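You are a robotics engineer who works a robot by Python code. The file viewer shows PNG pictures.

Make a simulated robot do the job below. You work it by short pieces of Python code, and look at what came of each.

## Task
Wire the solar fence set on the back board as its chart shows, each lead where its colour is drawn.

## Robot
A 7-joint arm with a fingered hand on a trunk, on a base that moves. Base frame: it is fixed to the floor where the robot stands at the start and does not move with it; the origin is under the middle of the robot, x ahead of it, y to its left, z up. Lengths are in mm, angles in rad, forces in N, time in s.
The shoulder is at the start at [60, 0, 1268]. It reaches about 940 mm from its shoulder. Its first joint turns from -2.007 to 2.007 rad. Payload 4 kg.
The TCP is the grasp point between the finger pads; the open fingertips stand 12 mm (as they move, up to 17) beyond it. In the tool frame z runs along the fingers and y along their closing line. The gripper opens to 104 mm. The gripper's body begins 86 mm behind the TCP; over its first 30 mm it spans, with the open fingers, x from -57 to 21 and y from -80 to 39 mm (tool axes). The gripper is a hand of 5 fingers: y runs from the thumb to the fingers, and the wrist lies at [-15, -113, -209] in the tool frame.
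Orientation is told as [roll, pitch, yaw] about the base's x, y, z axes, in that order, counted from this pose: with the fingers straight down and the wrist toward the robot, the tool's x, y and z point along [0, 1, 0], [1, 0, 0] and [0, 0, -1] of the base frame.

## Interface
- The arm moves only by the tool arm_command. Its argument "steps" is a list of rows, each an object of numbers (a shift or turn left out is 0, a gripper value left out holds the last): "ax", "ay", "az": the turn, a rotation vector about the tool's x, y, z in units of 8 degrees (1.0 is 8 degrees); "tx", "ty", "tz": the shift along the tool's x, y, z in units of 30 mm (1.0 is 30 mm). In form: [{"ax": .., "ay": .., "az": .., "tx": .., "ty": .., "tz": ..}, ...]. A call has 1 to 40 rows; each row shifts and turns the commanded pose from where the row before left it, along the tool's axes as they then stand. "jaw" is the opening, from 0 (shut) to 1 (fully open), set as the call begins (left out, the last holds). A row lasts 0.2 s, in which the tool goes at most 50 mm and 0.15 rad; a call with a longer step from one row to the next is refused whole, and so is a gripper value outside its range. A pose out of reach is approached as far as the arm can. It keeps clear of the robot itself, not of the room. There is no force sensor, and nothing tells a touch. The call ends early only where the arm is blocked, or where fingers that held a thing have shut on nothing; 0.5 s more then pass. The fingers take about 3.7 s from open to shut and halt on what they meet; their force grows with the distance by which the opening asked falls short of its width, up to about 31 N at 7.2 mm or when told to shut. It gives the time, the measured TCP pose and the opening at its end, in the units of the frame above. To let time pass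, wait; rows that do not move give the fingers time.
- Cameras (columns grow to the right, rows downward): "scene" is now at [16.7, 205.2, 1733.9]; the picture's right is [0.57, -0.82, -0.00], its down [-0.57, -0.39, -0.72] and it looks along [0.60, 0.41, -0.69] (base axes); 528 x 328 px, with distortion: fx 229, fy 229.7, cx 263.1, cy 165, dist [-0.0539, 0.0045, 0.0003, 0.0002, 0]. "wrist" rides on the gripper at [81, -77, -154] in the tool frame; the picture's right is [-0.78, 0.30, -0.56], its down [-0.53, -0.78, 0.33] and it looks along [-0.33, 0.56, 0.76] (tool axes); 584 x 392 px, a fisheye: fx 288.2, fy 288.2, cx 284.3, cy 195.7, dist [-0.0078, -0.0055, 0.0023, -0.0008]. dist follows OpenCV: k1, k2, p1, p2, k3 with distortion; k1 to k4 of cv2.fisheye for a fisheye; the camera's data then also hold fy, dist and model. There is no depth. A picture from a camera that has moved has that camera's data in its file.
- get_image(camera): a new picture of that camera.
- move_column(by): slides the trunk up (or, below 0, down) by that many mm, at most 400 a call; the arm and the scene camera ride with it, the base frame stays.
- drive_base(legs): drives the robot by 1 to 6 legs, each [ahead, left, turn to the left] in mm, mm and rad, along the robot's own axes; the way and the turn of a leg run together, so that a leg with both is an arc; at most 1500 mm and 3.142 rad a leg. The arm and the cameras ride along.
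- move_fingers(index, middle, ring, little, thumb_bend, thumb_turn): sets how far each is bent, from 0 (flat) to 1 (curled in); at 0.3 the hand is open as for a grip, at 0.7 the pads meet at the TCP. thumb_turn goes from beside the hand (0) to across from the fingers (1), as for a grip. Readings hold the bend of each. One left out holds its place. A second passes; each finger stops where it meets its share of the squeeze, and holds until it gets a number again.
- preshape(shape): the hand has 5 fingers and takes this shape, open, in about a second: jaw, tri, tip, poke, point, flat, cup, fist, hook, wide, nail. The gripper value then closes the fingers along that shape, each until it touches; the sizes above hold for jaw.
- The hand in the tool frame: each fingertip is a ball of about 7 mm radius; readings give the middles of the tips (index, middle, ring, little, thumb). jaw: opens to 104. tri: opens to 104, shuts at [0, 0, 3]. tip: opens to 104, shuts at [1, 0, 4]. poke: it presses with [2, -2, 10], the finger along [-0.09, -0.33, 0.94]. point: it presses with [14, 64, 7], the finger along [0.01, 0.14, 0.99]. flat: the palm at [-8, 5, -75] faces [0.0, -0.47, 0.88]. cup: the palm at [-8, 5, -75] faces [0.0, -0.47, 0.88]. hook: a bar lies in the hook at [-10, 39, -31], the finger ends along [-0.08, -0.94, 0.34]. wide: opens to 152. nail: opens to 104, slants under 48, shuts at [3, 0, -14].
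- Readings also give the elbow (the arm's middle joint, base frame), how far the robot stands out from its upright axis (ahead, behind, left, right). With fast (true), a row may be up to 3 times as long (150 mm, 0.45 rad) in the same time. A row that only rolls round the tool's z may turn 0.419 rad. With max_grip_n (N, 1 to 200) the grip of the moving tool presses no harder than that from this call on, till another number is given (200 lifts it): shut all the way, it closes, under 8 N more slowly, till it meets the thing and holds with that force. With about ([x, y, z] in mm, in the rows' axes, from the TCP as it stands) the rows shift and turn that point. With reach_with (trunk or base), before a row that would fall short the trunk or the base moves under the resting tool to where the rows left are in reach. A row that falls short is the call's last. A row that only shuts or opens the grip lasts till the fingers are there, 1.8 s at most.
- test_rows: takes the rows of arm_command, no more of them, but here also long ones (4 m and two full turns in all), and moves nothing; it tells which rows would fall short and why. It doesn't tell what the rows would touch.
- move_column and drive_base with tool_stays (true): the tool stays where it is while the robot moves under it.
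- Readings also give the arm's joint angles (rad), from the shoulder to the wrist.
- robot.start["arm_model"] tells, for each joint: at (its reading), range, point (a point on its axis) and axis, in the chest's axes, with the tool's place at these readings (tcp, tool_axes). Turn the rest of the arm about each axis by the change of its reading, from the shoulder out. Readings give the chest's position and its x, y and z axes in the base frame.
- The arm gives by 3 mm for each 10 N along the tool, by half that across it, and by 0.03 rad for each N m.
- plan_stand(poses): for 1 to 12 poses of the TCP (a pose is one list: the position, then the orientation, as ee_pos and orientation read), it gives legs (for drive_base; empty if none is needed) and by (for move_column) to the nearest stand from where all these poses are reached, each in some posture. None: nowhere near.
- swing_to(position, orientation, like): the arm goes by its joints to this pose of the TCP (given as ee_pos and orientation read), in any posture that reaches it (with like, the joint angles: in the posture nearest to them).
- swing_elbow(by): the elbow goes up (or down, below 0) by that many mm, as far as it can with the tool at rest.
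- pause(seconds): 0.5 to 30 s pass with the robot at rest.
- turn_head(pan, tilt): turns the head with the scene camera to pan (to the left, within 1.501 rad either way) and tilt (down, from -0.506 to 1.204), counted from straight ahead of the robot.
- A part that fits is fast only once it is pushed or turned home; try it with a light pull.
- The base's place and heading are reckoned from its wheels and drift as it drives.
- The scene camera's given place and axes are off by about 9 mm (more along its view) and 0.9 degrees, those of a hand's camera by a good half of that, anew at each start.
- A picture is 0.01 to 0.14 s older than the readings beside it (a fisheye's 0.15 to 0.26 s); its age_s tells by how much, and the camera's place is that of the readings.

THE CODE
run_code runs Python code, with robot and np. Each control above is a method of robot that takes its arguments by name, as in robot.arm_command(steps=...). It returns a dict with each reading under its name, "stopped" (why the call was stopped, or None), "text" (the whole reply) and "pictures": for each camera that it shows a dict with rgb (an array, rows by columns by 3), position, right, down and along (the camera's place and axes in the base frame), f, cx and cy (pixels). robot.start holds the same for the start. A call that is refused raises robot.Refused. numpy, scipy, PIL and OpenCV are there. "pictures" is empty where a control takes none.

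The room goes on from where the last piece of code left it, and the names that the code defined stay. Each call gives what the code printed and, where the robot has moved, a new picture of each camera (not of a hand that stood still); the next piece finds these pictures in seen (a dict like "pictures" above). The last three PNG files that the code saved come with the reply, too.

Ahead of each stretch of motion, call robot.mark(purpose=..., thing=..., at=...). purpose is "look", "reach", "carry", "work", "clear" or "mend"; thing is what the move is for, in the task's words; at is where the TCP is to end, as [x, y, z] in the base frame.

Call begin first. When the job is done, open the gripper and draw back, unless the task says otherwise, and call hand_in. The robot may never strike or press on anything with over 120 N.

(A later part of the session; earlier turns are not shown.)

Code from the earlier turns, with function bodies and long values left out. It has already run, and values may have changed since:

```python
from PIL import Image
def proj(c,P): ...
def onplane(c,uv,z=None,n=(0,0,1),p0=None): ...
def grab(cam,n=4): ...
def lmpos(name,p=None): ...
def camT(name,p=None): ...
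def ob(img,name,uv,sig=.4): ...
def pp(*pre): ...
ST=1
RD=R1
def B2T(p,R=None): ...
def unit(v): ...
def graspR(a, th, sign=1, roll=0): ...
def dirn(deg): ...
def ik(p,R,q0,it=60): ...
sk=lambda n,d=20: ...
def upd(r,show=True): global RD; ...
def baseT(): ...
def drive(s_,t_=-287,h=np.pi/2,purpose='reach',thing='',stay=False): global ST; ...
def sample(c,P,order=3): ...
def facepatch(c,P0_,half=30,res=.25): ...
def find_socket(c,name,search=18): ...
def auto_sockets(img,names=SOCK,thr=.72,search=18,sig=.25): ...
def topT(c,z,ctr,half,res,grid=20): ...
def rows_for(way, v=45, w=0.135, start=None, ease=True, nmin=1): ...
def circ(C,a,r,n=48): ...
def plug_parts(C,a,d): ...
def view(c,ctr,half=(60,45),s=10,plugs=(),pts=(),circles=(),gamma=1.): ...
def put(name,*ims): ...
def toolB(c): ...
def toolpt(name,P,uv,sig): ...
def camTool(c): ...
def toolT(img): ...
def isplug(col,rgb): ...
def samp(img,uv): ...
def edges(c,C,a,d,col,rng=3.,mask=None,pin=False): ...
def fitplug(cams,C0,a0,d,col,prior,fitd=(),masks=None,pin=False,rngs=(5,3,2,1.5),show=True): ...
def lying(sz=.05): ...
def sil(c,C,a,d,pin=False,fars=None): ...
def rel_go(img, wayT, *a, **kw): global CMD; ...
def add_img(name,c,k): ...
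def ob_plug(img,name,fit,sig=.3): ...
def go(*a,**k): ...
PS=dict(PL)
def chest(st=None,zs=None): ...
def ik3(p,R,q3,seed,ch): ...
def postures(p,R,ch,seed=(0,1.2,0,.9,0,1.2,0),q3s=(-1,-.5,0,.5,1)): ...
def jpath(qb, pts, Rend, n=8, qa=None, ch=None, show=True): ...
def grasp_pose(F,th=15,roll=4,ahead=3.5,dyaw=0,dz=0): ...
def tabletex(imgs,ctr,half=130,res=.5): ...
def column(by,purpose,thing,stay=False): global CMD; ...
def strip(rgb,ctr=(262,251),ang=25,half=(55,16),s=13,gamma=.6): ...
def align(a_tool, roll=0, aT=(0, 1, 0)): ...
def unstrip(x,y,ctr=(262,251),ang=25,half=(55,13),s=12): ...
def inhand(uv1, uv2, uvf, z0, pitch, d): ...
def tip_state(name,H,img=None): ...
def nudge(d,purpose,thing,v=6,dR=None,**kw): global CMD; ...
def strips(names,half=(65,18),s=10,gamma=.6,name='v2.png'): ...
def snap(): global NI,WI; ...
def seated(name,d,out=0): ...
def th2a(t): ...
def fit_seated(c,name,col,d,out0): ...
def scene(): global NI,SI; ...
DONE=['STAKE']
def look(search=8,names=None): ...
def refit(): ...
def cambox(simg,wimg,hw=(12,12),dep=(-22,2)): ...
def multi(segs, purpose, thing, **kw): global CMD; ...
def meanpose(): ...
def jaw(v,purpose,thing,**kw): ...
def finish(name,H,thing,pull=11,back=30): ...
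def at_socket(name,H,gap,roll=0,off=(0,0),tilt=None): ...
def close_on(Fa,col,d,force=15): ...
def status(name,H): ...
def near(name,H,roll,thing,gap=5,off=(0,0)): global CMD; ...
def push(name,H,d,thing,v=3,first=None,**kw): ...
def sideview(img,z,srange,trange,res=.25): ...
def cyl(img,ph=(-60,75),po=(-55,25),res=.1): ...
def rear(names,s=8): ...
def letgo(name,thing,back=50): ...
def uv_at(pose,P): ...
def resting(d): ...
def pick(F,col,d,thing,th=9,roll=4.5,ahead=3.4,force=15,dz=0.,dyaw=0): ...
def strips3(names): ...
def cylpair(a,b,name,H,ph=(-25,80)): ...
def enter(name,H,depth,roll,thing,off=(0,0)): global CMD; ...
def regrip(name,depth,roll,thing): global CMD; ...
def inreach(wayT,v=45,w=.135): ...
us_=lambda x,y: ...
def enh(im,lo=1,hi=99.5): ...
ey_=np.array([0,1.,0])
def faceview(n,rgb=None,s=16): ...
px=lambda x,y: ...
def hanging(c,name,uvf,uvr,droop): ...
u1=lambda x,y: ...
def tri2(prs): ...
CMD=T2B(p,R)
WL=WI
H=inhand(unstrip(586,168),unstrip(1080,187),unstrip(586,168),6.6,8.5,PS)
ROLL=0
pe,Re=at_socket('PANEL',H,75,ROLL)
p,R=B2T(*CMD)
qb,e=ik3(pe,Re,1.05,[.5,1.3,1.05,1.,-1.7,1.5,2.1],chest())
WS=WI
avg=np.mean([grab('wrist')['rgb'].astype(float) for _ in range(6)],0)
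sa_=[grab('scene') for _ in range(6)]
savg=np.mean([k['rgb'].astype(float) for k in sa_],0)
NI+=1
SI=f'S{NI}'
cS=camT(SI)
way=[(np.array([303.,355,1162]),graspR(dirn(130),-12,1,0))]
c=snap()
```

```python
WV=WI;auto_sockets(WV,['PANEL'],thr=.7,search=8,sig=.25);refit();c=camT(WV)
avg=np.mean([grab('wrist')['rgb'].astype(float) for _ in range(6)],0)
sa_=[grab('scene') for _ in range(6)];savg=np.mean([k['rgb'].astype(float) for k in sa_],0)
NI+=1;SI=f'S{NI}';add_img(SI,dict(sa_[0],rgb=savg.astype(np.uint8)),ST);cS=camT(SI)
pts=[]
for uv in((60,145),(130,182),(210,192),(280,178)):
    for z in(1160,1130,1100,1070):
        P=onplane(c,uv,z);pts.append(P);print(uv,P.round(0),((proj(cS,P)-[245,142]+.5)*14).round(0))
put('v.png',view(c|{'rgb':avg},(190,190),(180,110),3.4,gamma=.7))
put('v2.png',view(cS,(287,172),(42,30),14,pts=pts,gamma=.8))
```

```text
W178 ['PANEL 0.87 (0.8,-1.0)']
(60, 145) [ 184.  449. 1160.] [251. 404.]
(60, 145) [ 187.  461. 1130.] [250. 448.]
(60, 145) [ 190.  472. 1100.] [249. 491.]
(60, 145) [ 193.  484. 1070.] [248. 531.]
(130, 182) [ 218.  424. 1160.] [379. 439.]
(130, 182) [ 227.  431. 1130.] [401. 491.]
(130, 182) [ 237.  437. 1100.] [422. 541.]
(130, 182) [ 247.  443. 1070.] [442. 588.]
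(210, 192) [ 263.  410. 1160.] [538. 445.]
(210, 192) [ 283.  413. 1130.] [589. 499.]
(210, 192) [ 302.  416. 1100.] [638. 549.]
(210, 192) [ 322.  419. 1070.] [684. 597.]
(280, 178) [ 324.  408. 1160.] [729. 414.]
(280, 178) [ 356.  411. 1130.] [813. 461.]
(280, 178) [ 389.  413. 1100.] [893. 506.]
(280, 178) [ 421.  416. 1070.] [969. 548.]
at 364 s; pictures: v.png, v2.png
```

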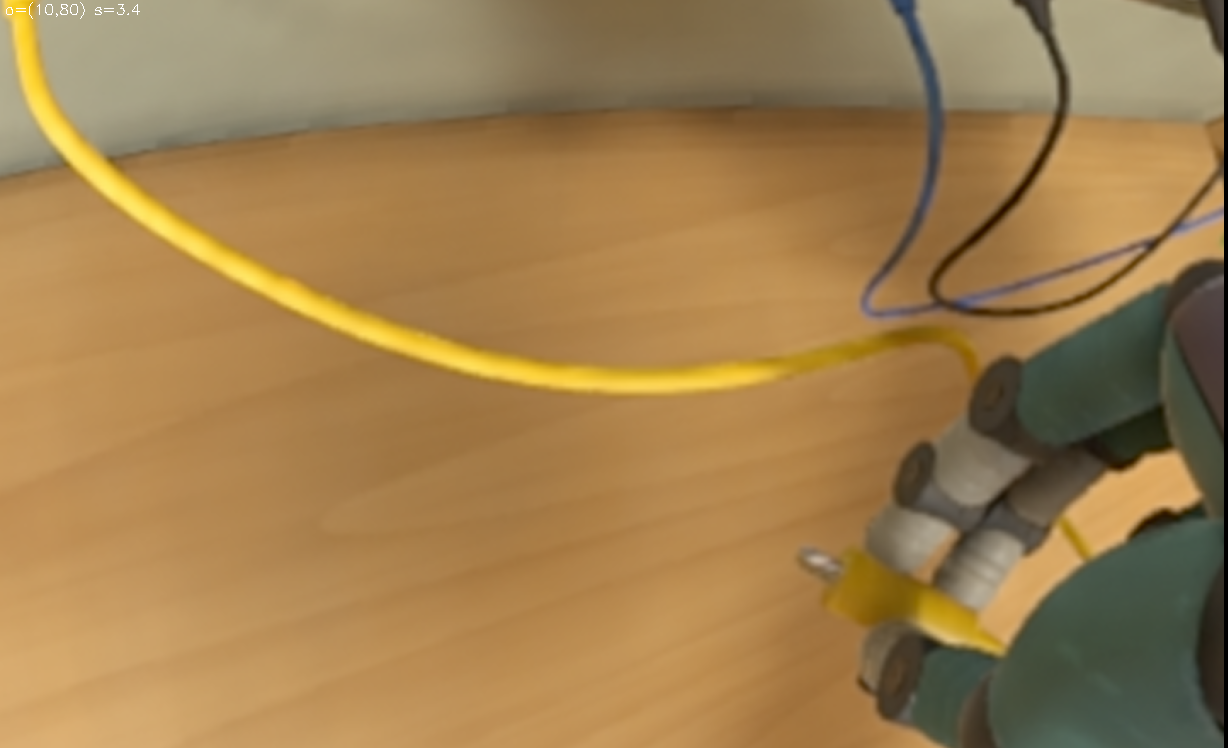

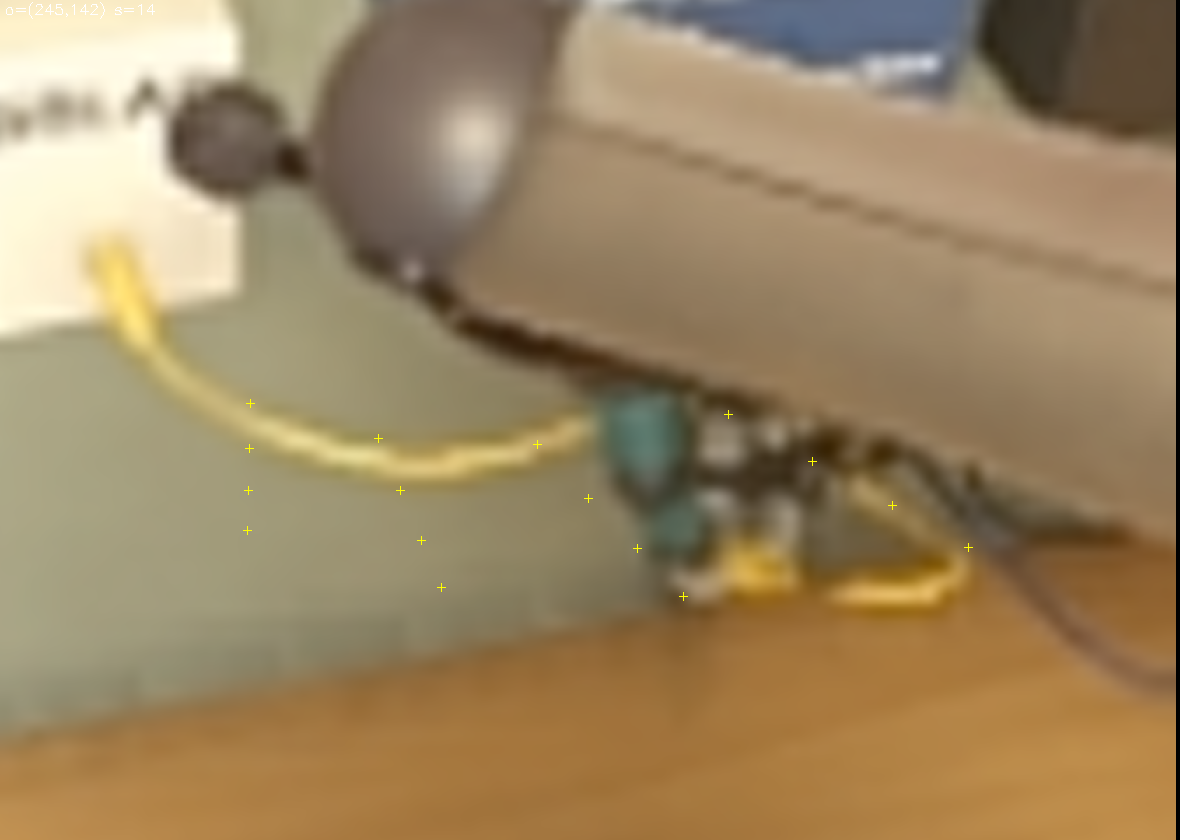

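```python
upd(robot.pause(seconds=2),False);c=snap();strips3([WV,WI]);print(RD['t'],RD['fingertips'])
```

```text
365.6 [[9.3, 9.7, 3.6], [-9.0, 11.8, 2.6], [-24.9, -4.6, -64.6], [-37.0, -5.6, -71.0], [0.1, -11.5, 3.5]]
at 366 s; pictures: scene, wrist, v2.png
```

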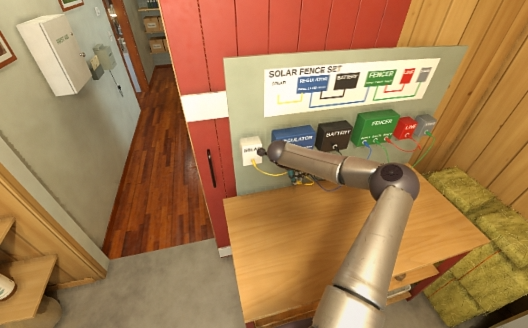

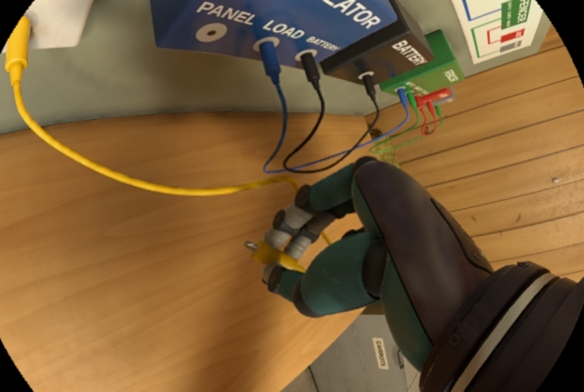

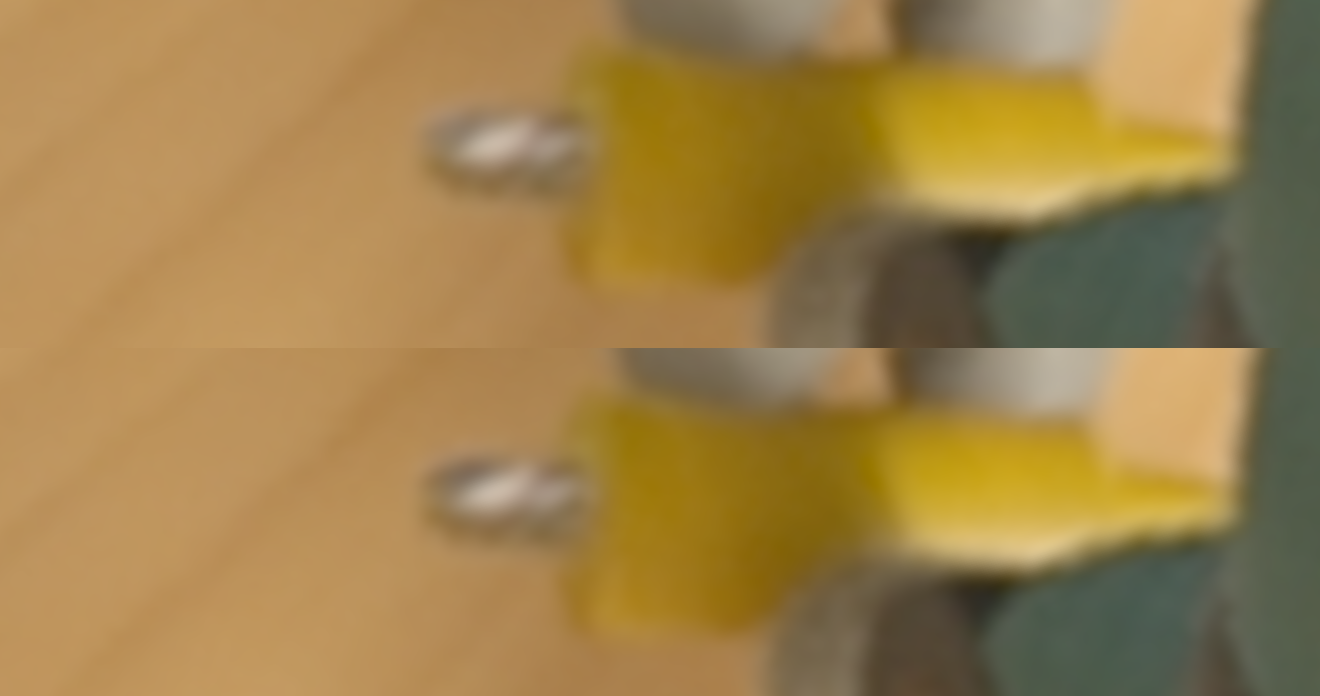

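```python
H=inhand(unstrip(585,163),unstrip(1085,184),unstrip(586,163),6.5,8.5,PS)
ROLL=4
p2,R2=at_socket('PANEL',H,72,12)
way=[(np.array([301.,368,1215]),graspR(dirn(112),0,1,16)),(p2+[0,0,58],R2)]
inreach(way+[at_socket('PANEL',H,19,ROLL),at_socket('PANEL',H,-19,ROLL)],20,.1)
go(way,'carry','yellow lead',v=20,w=.11)
c=snap();strips3([WV,WI])
sa_=[grab('scene') for _ in range(4)];savg=np.mean([k['rgb'].astype(float) for k in sa_],0)
NI+=1;SI=f'S{NI}';add_img(SI,dict(sa_[0],rgb=savg.astype(np.uint8)),ST);cS=camT(SI)
put('v.png',view(cS,(283,163),(42,30),12,gamma=.8))
```

```text
in hand [ 1.52 -0.47  6.73] [0.989 0.012 0.148] tip [25.75 -0.18 10.35]
t 368.2 stopped None T [ 298.5  429.2 1221.1] gap 8.1 q [ 0.67  1.26  1.32  1.02 -1.65  1.5   1.95] bend [0.67, 0.68, 1.0, 1.0, 0.66, 1.0]
  !! ["joints allow a turn about the tool's z of: [0.698, -2.967]"]
  rows 10 err [-1.7 -0.8 -1.9] [-0.09  0.01 -0.24] tips [9.3, 9.7, 3.6] [0.1, -11.5, 3.5]
at 368 s; pictures: scene, wrist, v2.png, v.png
```

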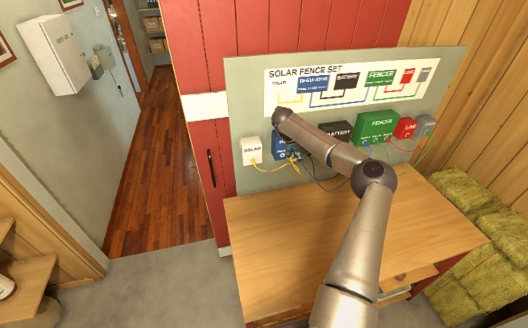

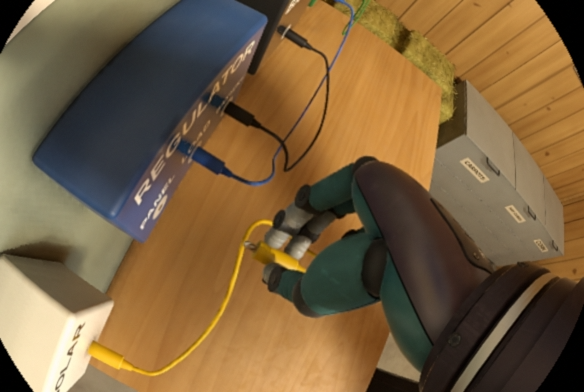

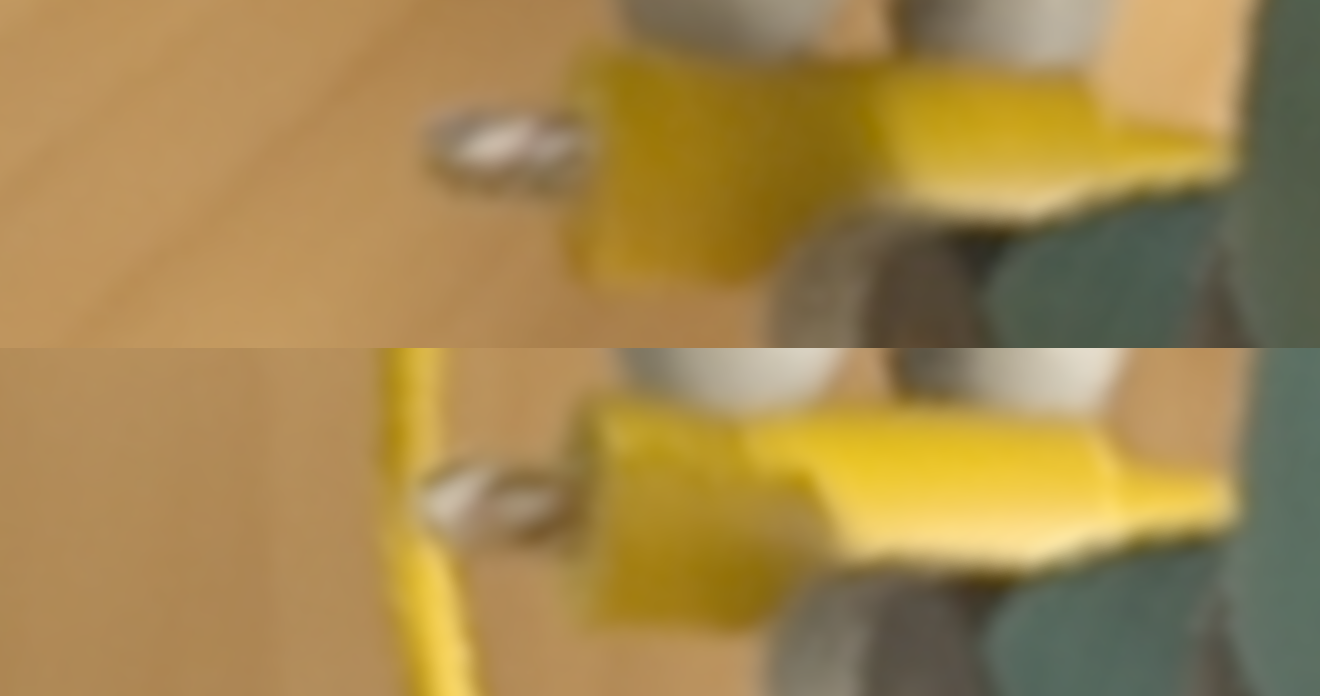

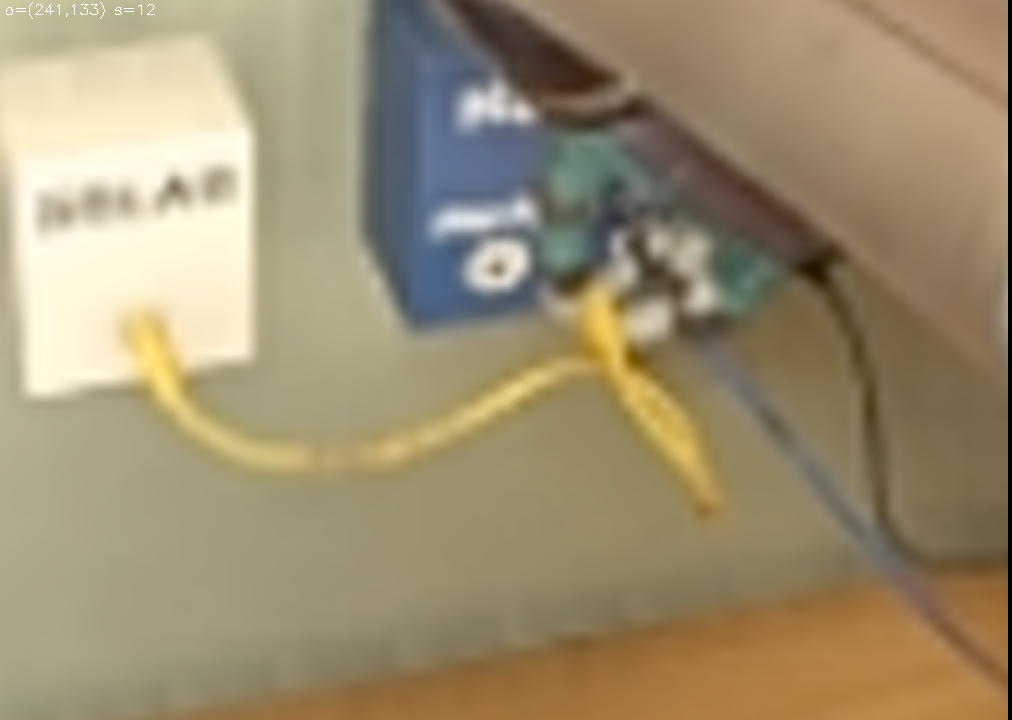

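```python
auto_sockets(SI,['PANEL'],thr=.7,search=8);auto_sockets(WI,['PANEL'],thr=.7,search=8);refit()
Wh=WI
p3,R3=at_socket('PANEL',H,48,ROLL)
rel_go(WI,[(p3+[0,-9,32],at_socket('PANEL',H,48,8)[1]),(p3,R3)],'carry','yellow lead',v=16,w=.06)
c=snap();tip_state('PANEL',H);WS2=WI;print(find_socket(c,'PANEL',8))
strips3([Wh,WI]);Image.fromarray(np.vstack([faceview(Wh),faceview(WI)])).save('v.png')
```

```text
S182 ['PANEL 0.91 (0.5,0.0)']
W181 ['PANEL 0.88 (0.6,4.4)']
t 369.6 stopped None T [ 298.8  454.  1165.4] gap 8.1 q [ 0.56  1.35  1.2   0.95 -1.78  1.44  2.01] bend [0.67, 0.68, 1.0, 1.0, 0.66, 1.0]
  !! ["joints allow a turn about the tool's z of: [0.524, -2.793]"]
  rows 5 err [-0.5  0.   0.2] [0.27 0.04 0.2 ] tips [9.3, 9.7, 3.6] [0.1, -11.5, 3.5]
tip-socket [ -1.01 -48.79   0.35] axis [-0.007  0.999  0.04 ]
(array([180.432, 209.346]), 0.7810403108596802, array([-0.474,  0.   , -5.463]))
at 370 s; pictures: scene, wrist, v2.png, v.png
```

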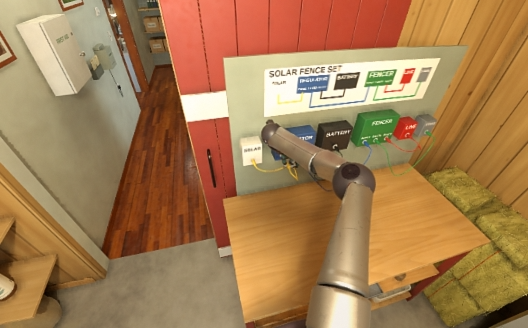

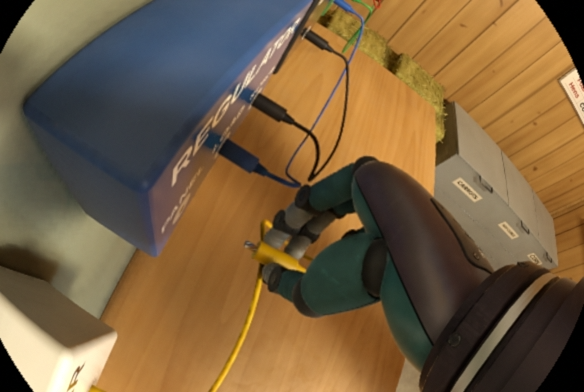

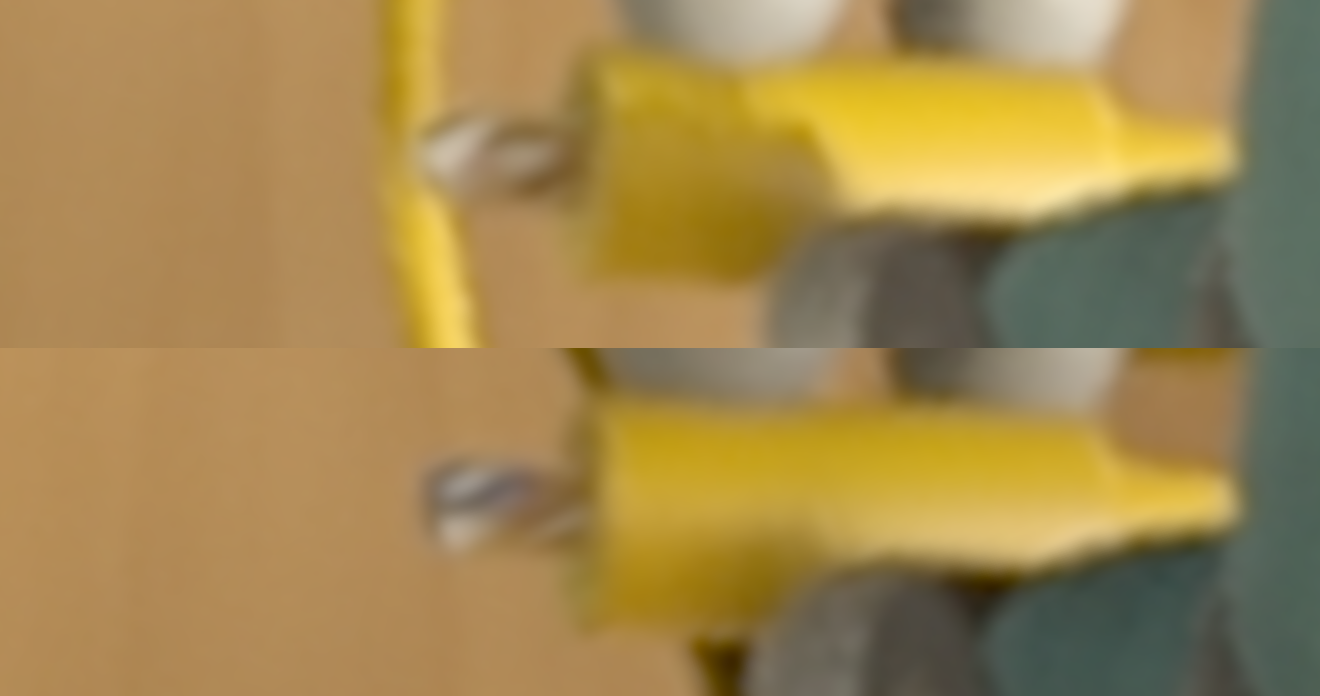

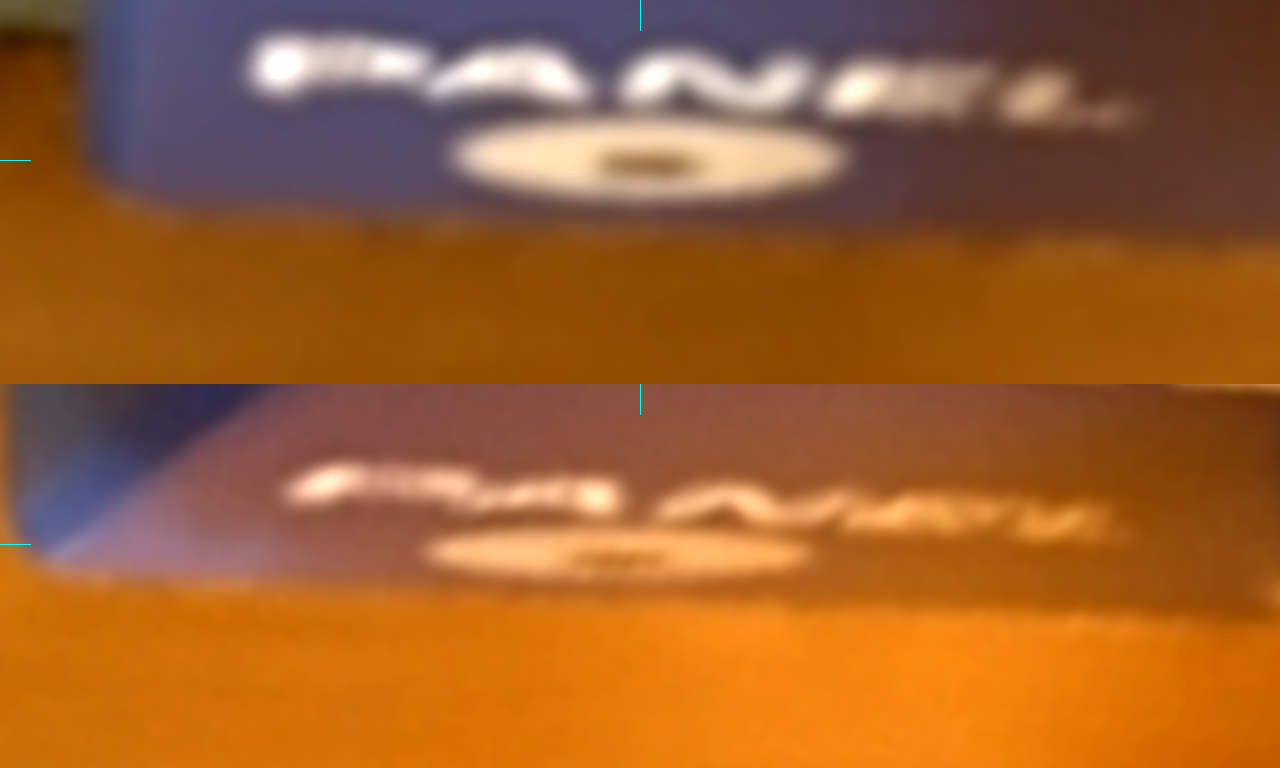

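```python
P0=lmpos('PANEL');d_=P0-c['position'];e1=unit(np.cross(d_,ey_));e1*=np.sign(e1[0])
ob(WS2,'PANEL',proj(c,P0+e1*(-20.5/16)+ey_*(-13/16)),.12);refit();tip_state('PANEL',H)
H=inhand(unstrip(586,163),unstrip(1088,180),unstrip(586,163),6.5,8.5,PS)
m,cm=near('PANEL',H,ROLL,'yellow lead',off=(-.8,0));Wn=WI
cylpair(WS2,WI,'PANEL',H);strips3([WS2,WI])
```

```text
tip-socket [  0.27 -47.98   0.74] axis [-0.009  0.999  0.04 ]
in hand [ 1.52 -0.34  6.73] [0.989 0.003 0.148] tip [25.75 -0.26 10.35]
t 371.1 q [ 0.39  1.43  1.2   0.61 -1.79  1.44  1.86]
  tip: cmd [-0.8 -5.   0. ] cam [-1.2 -3.7 -0.9] read [ 0.1 -5.3  0.4] gap 8.1 [[9.3, 9.7, 3.6], [-9.0, 11.8, 2.6], [0.1, -11.5, 3.5]]
W183 x 436.2; W183 x 437.4; cam [ 236.3  505.4 1344. ]
W184 x 439.1; W184 x 434.8; cam [ 235.8  552.7 1342.2]
at 371 s; pictures: scene, wrist, v.png, v2.png
```

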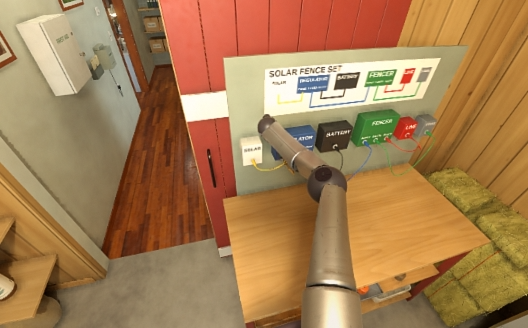

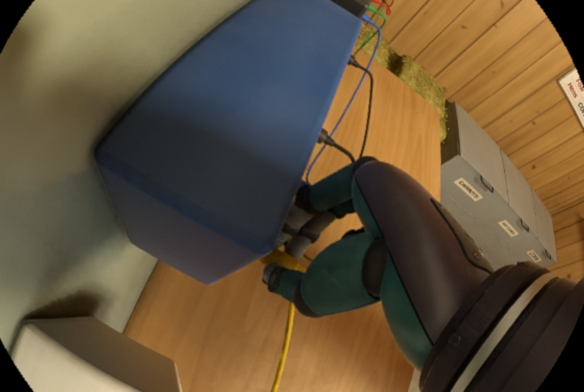

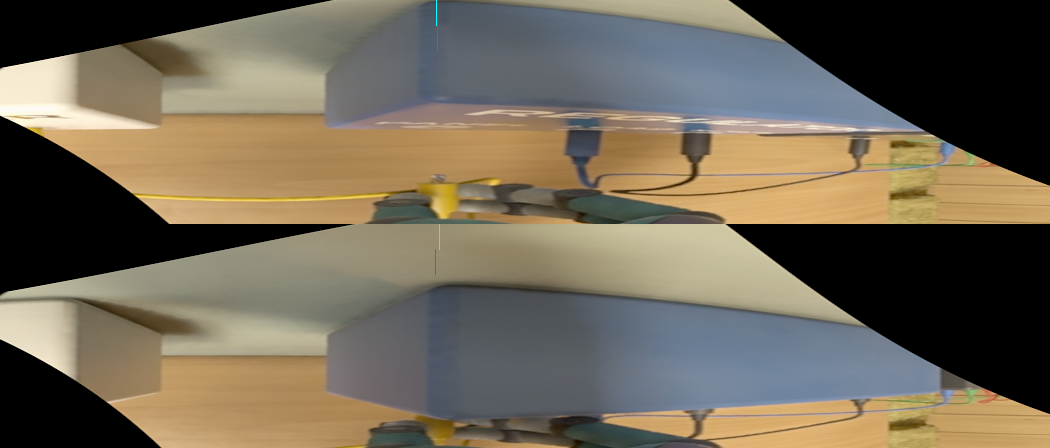

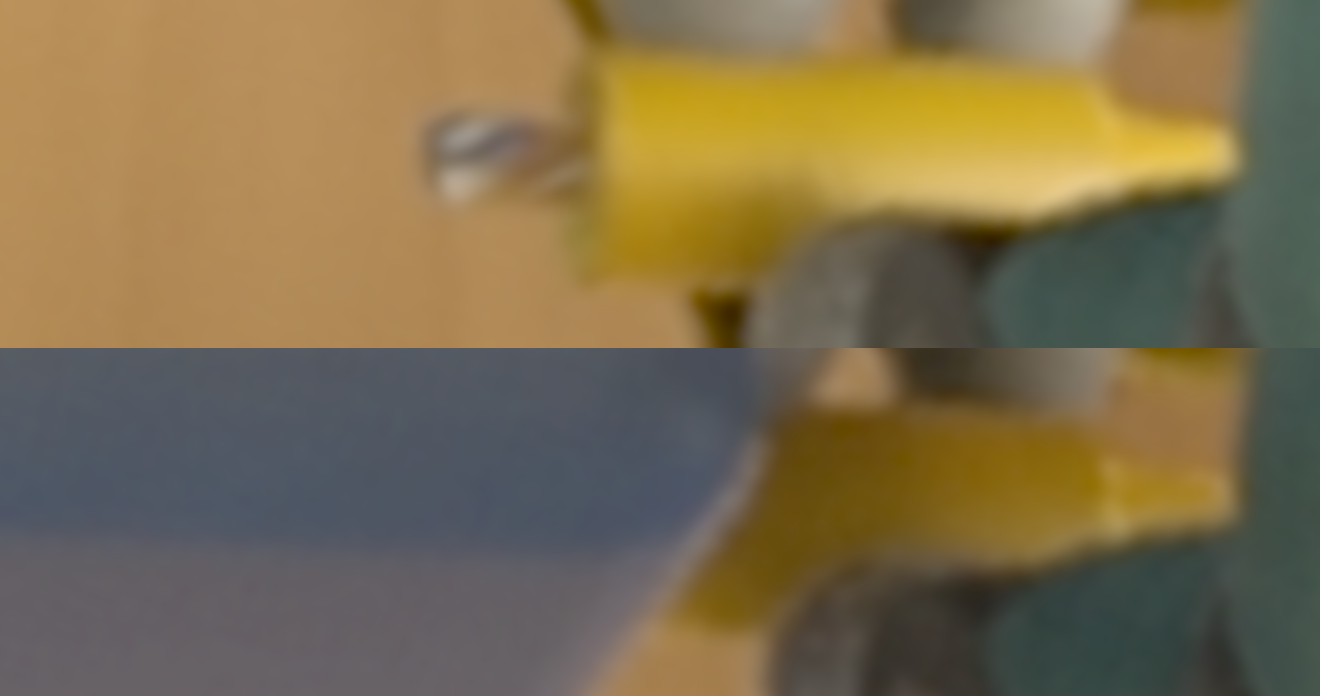

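```python
m,cm=push('PANEL',H,[.3,9,.2],'yellow lead',first=[.5,2.5,.2]);We=WI;strips3([Wn,WI])
```

```text
t 372.4 q [ 0.35  1.44  1.2   0.52 -1.78  1.44  1.82]
  tip: cmd [-0.5  4.   0.2] cam [ 0.9  2.5 -1.6] read [-0.2  2.7 -1.9] gap 8.0 [[9.3, 9.7, 3.6], [-9.0, 11.8, 2.6], [0.1, -11.5, 3.5]]
at 372 s; pictures: scene, wrist, v2.png
```

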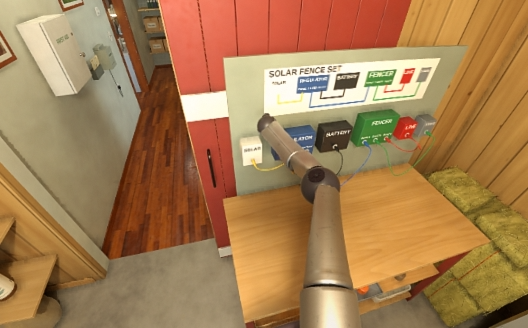

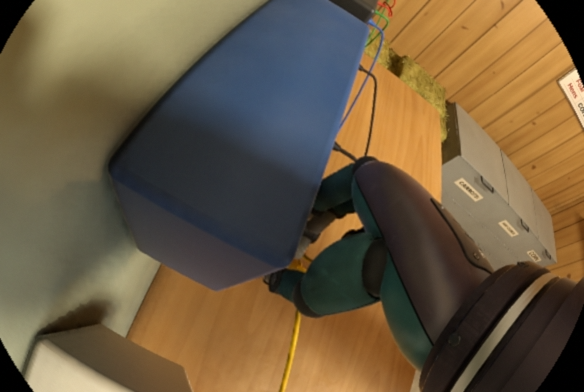

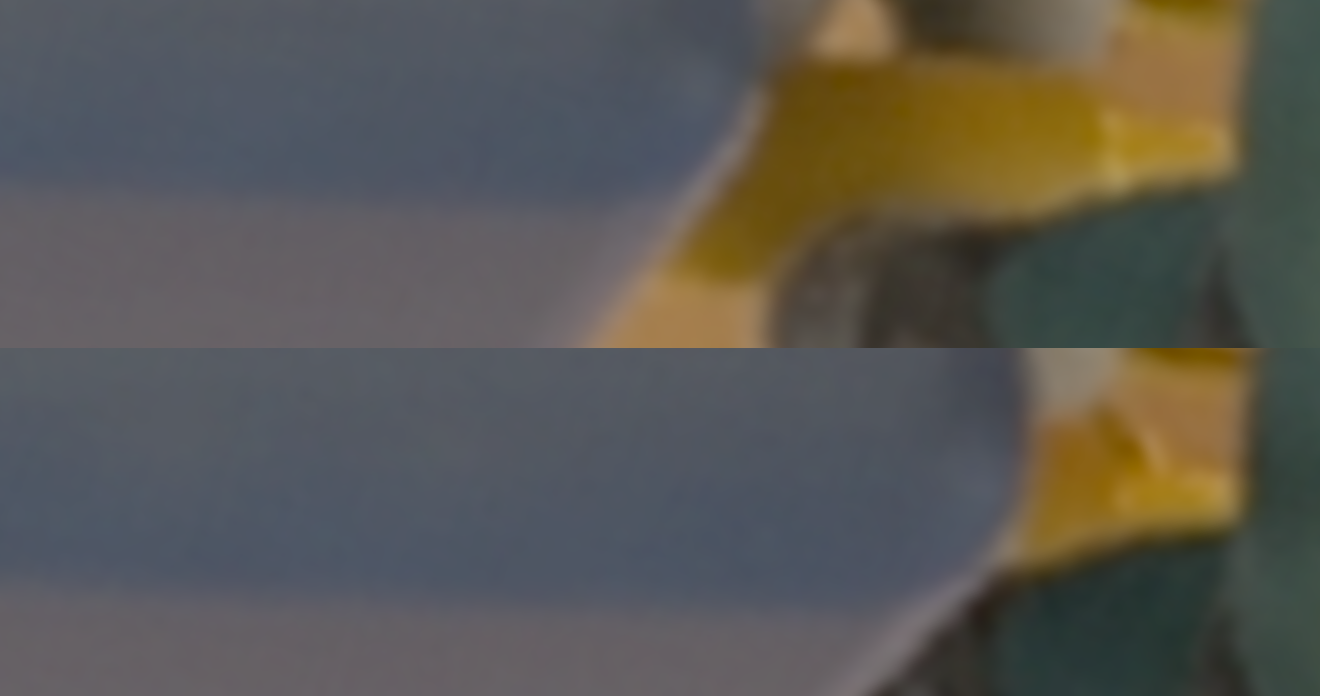

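```python
m,cm=push('PANEL',H,[-2.,11.5,.2],'yellow lead',v=2.5,first=[-.2,2.5,.7],jaw=0,max_grip_n=22);Wd=WI;strips3([Wn,We,WI]);print(camT(WI)['position'])
```

```text
t 374.0 q [ 0.27  1.48  1.19  0.36 -1.77  1.43  1.74]
  tip: cmd [-2.5 15.5  0.4] cam [-0.5 11.6  0.7] read [-1.4 11.1 -0.1] gap 6.1 [[9.3, 9.7, 3.6], [-8.8, 11.7, 4.4], [-1.3, -11.5, 3.1]]
[ 236.65   569.727 1343.594]
at 374 s; pictures: scene, wrist, v2.png
```

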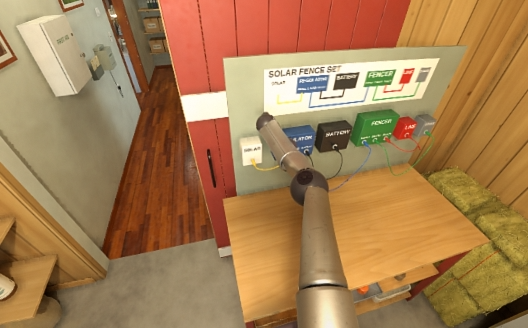

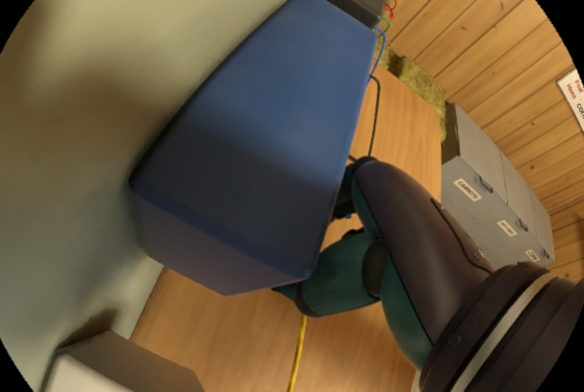

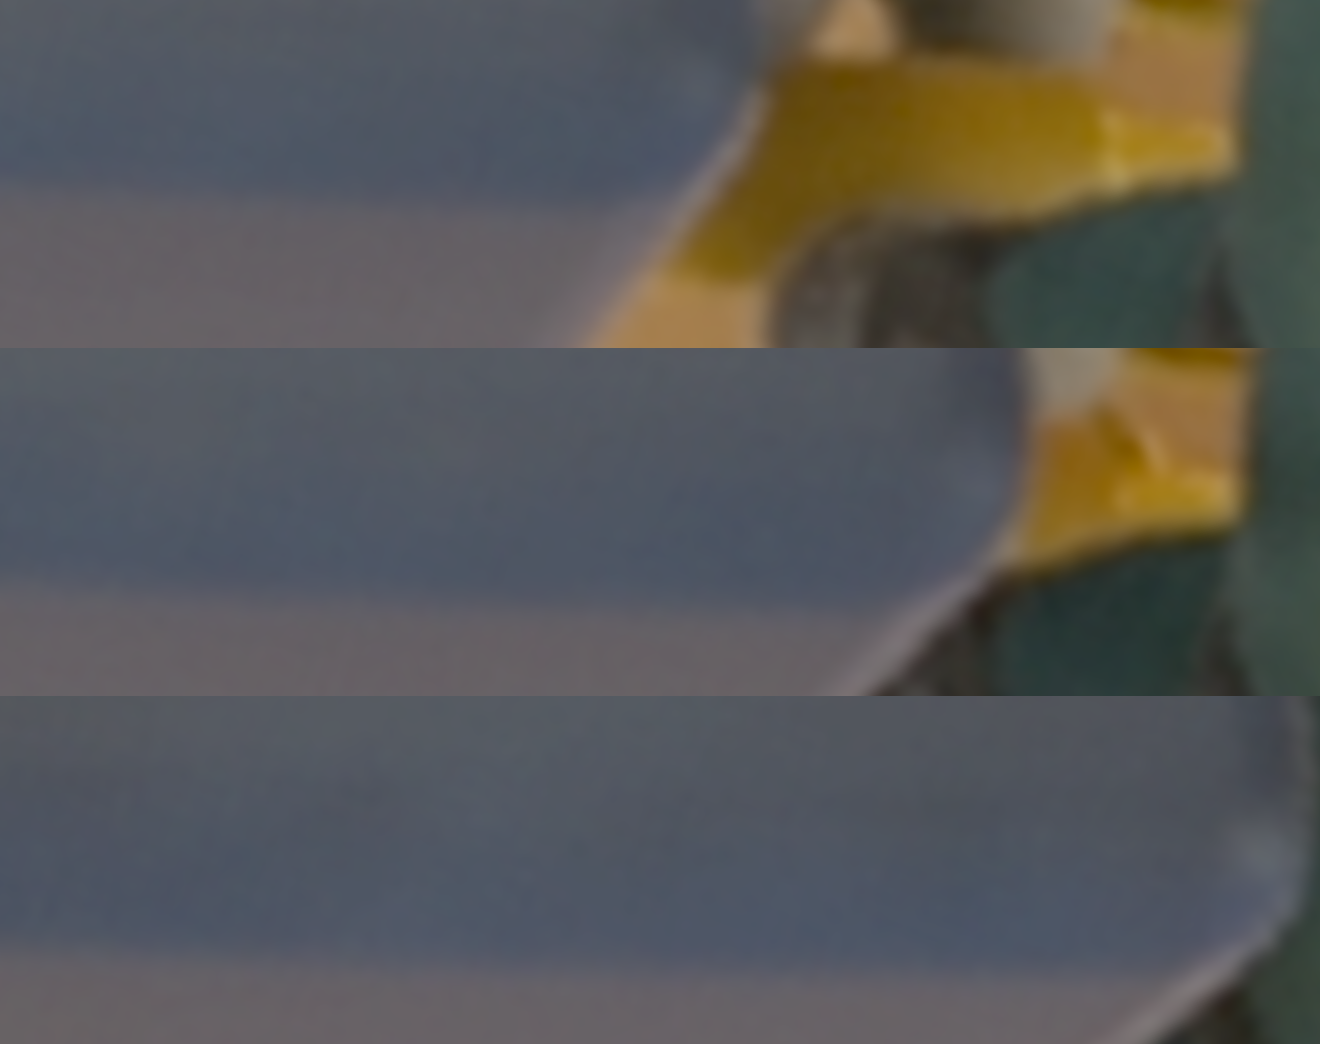

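```python
m,cm=push('PANEL',H,[-.3,2.7,-.5],'yellow lead',v=2)
if m[1]>11.3:
    m,cm=push('PANEL',H,[1.8,-(cm[1]-m[1])-5.3,.3],'yellow lead',v=4)
```

```text
t 374.8 q [ 0.25  1.48  1.19  0.31 -1.77  1.43  1.72]
  tip: cmd [-2.8 18.2 -0.1] cam [ 0.7 11.9  0.4] read [ 0.3 11.7  0.7] gap 6.3 [[7.8, 10.5, 3.5], [-10.7, 10.4, 4.1], [-2.8, -11.6, 2.2]]
t 376.0 q [ 0.33  1.45  1.19  0.48 -1.77  1.43  1.8 ]
  tip: cmd [-1.   6.5  0.2] cam [-0.5  9.4  1.5] read [-0.8  9.7  0.8] gap 6.1 [[9.2, 10.3, 3.8], [-10.7, 10.4, 4.1], [0.5, -10.9, 2.8]]
at 376 s; pictures: scene, wrist
```

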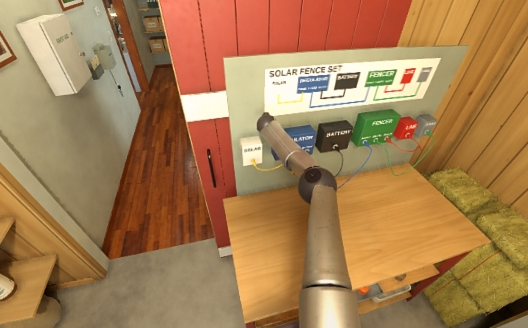

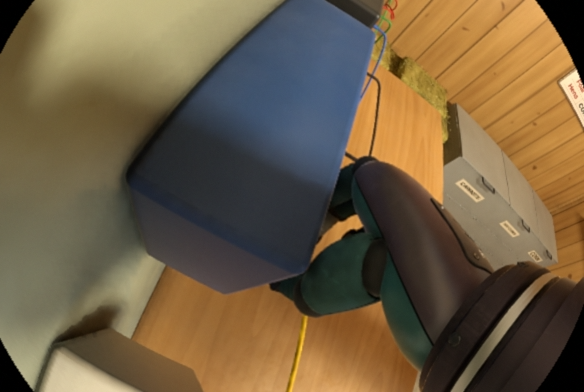

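```python
jaw(.23,'clear','yellow lead')
p,R=B2T(*CMD);way=[(p+[0,-13,20],R),(p+[0,-30,38],R),(p+[0,-56,48],R)]
inreach(way,16,.05)
multi([(way,16,.05)],'clear','yellow lead')
c=snap();put('v.png',view(c,proj(c,lmpos('PANEL')-[0,12,0]),(45,30),10,gamma=.65))
```

```text
jaw 24.0 [[8.8, 19.5, 4.4], [-8.5, 19.1, 4.0], [-0.9, -19.6, 3.1]] None
t 379.0 q [ 0.55  1.3   1.24  0.92 -1.75  1.52  1.97]
at 379 s; pictures: scene, wrist, v.png
```

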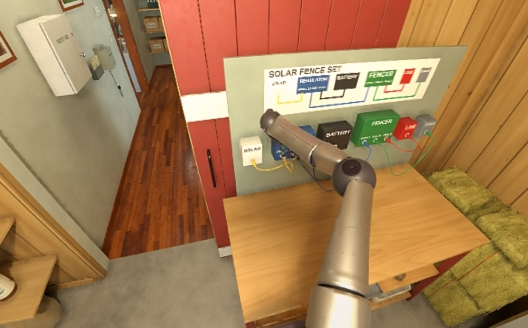

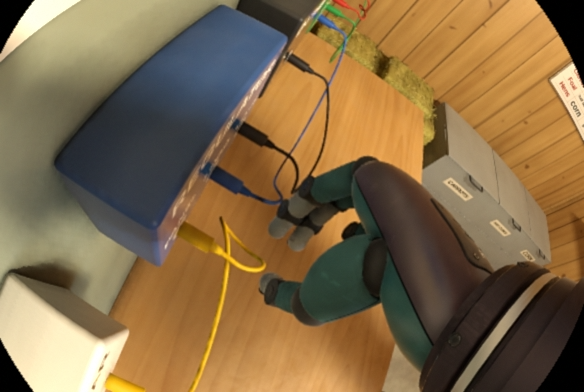

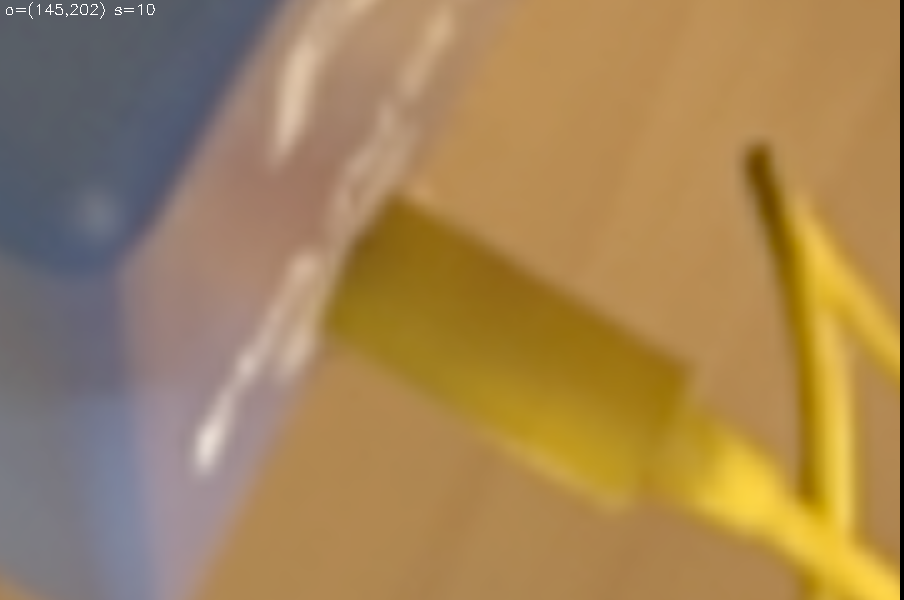

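```python
DONE.append('PANEL')
p,R=B2T(*CMD);way=[(p+[12,-70,0],R),(np.array([390.,200,1130]),graspR(dirn(100),14,1,4))]
inreach(way)
go(way,'clear','solar fence set',jaw=1.)
sa_=[grab('scene') for _ in range(6)];savg=np.mean([k['rgb'].astype(float) for k in sa_],0)
put('v.png',view(dict(sa_[0],rgb=savg),(345,128),(120,75),5.5,gamma=.9))
avg=np.mean([grab('wrist')['rgb'].astype(float) for _ in range(6)],0)
put('v2.png',view(c|{'rgb':avg},(150,140),(150,140),4,gamma=.75))
```

```text
t 381.1 stopped None T [ 389.3  201.1 1130.1] gap 96.1 q [ 1.39  1.2   1.24  1.98 -2.    1.2   2.22] bend [0.31, 0.3, 0.95, 0.96, 0.35, 0.97]
  !! ["joints allow a turn about the tool's z of: [1.396, -6.283]"]
  rows 8 err [-0.7  1.1  0.1] [-0.3  -0.04 -0.46] tips [7.8, 56.6, 3.1] [-0.1, -59.6, 0.8]
at 382 s; pictures: scene, wrist, v.png, v2.png
```

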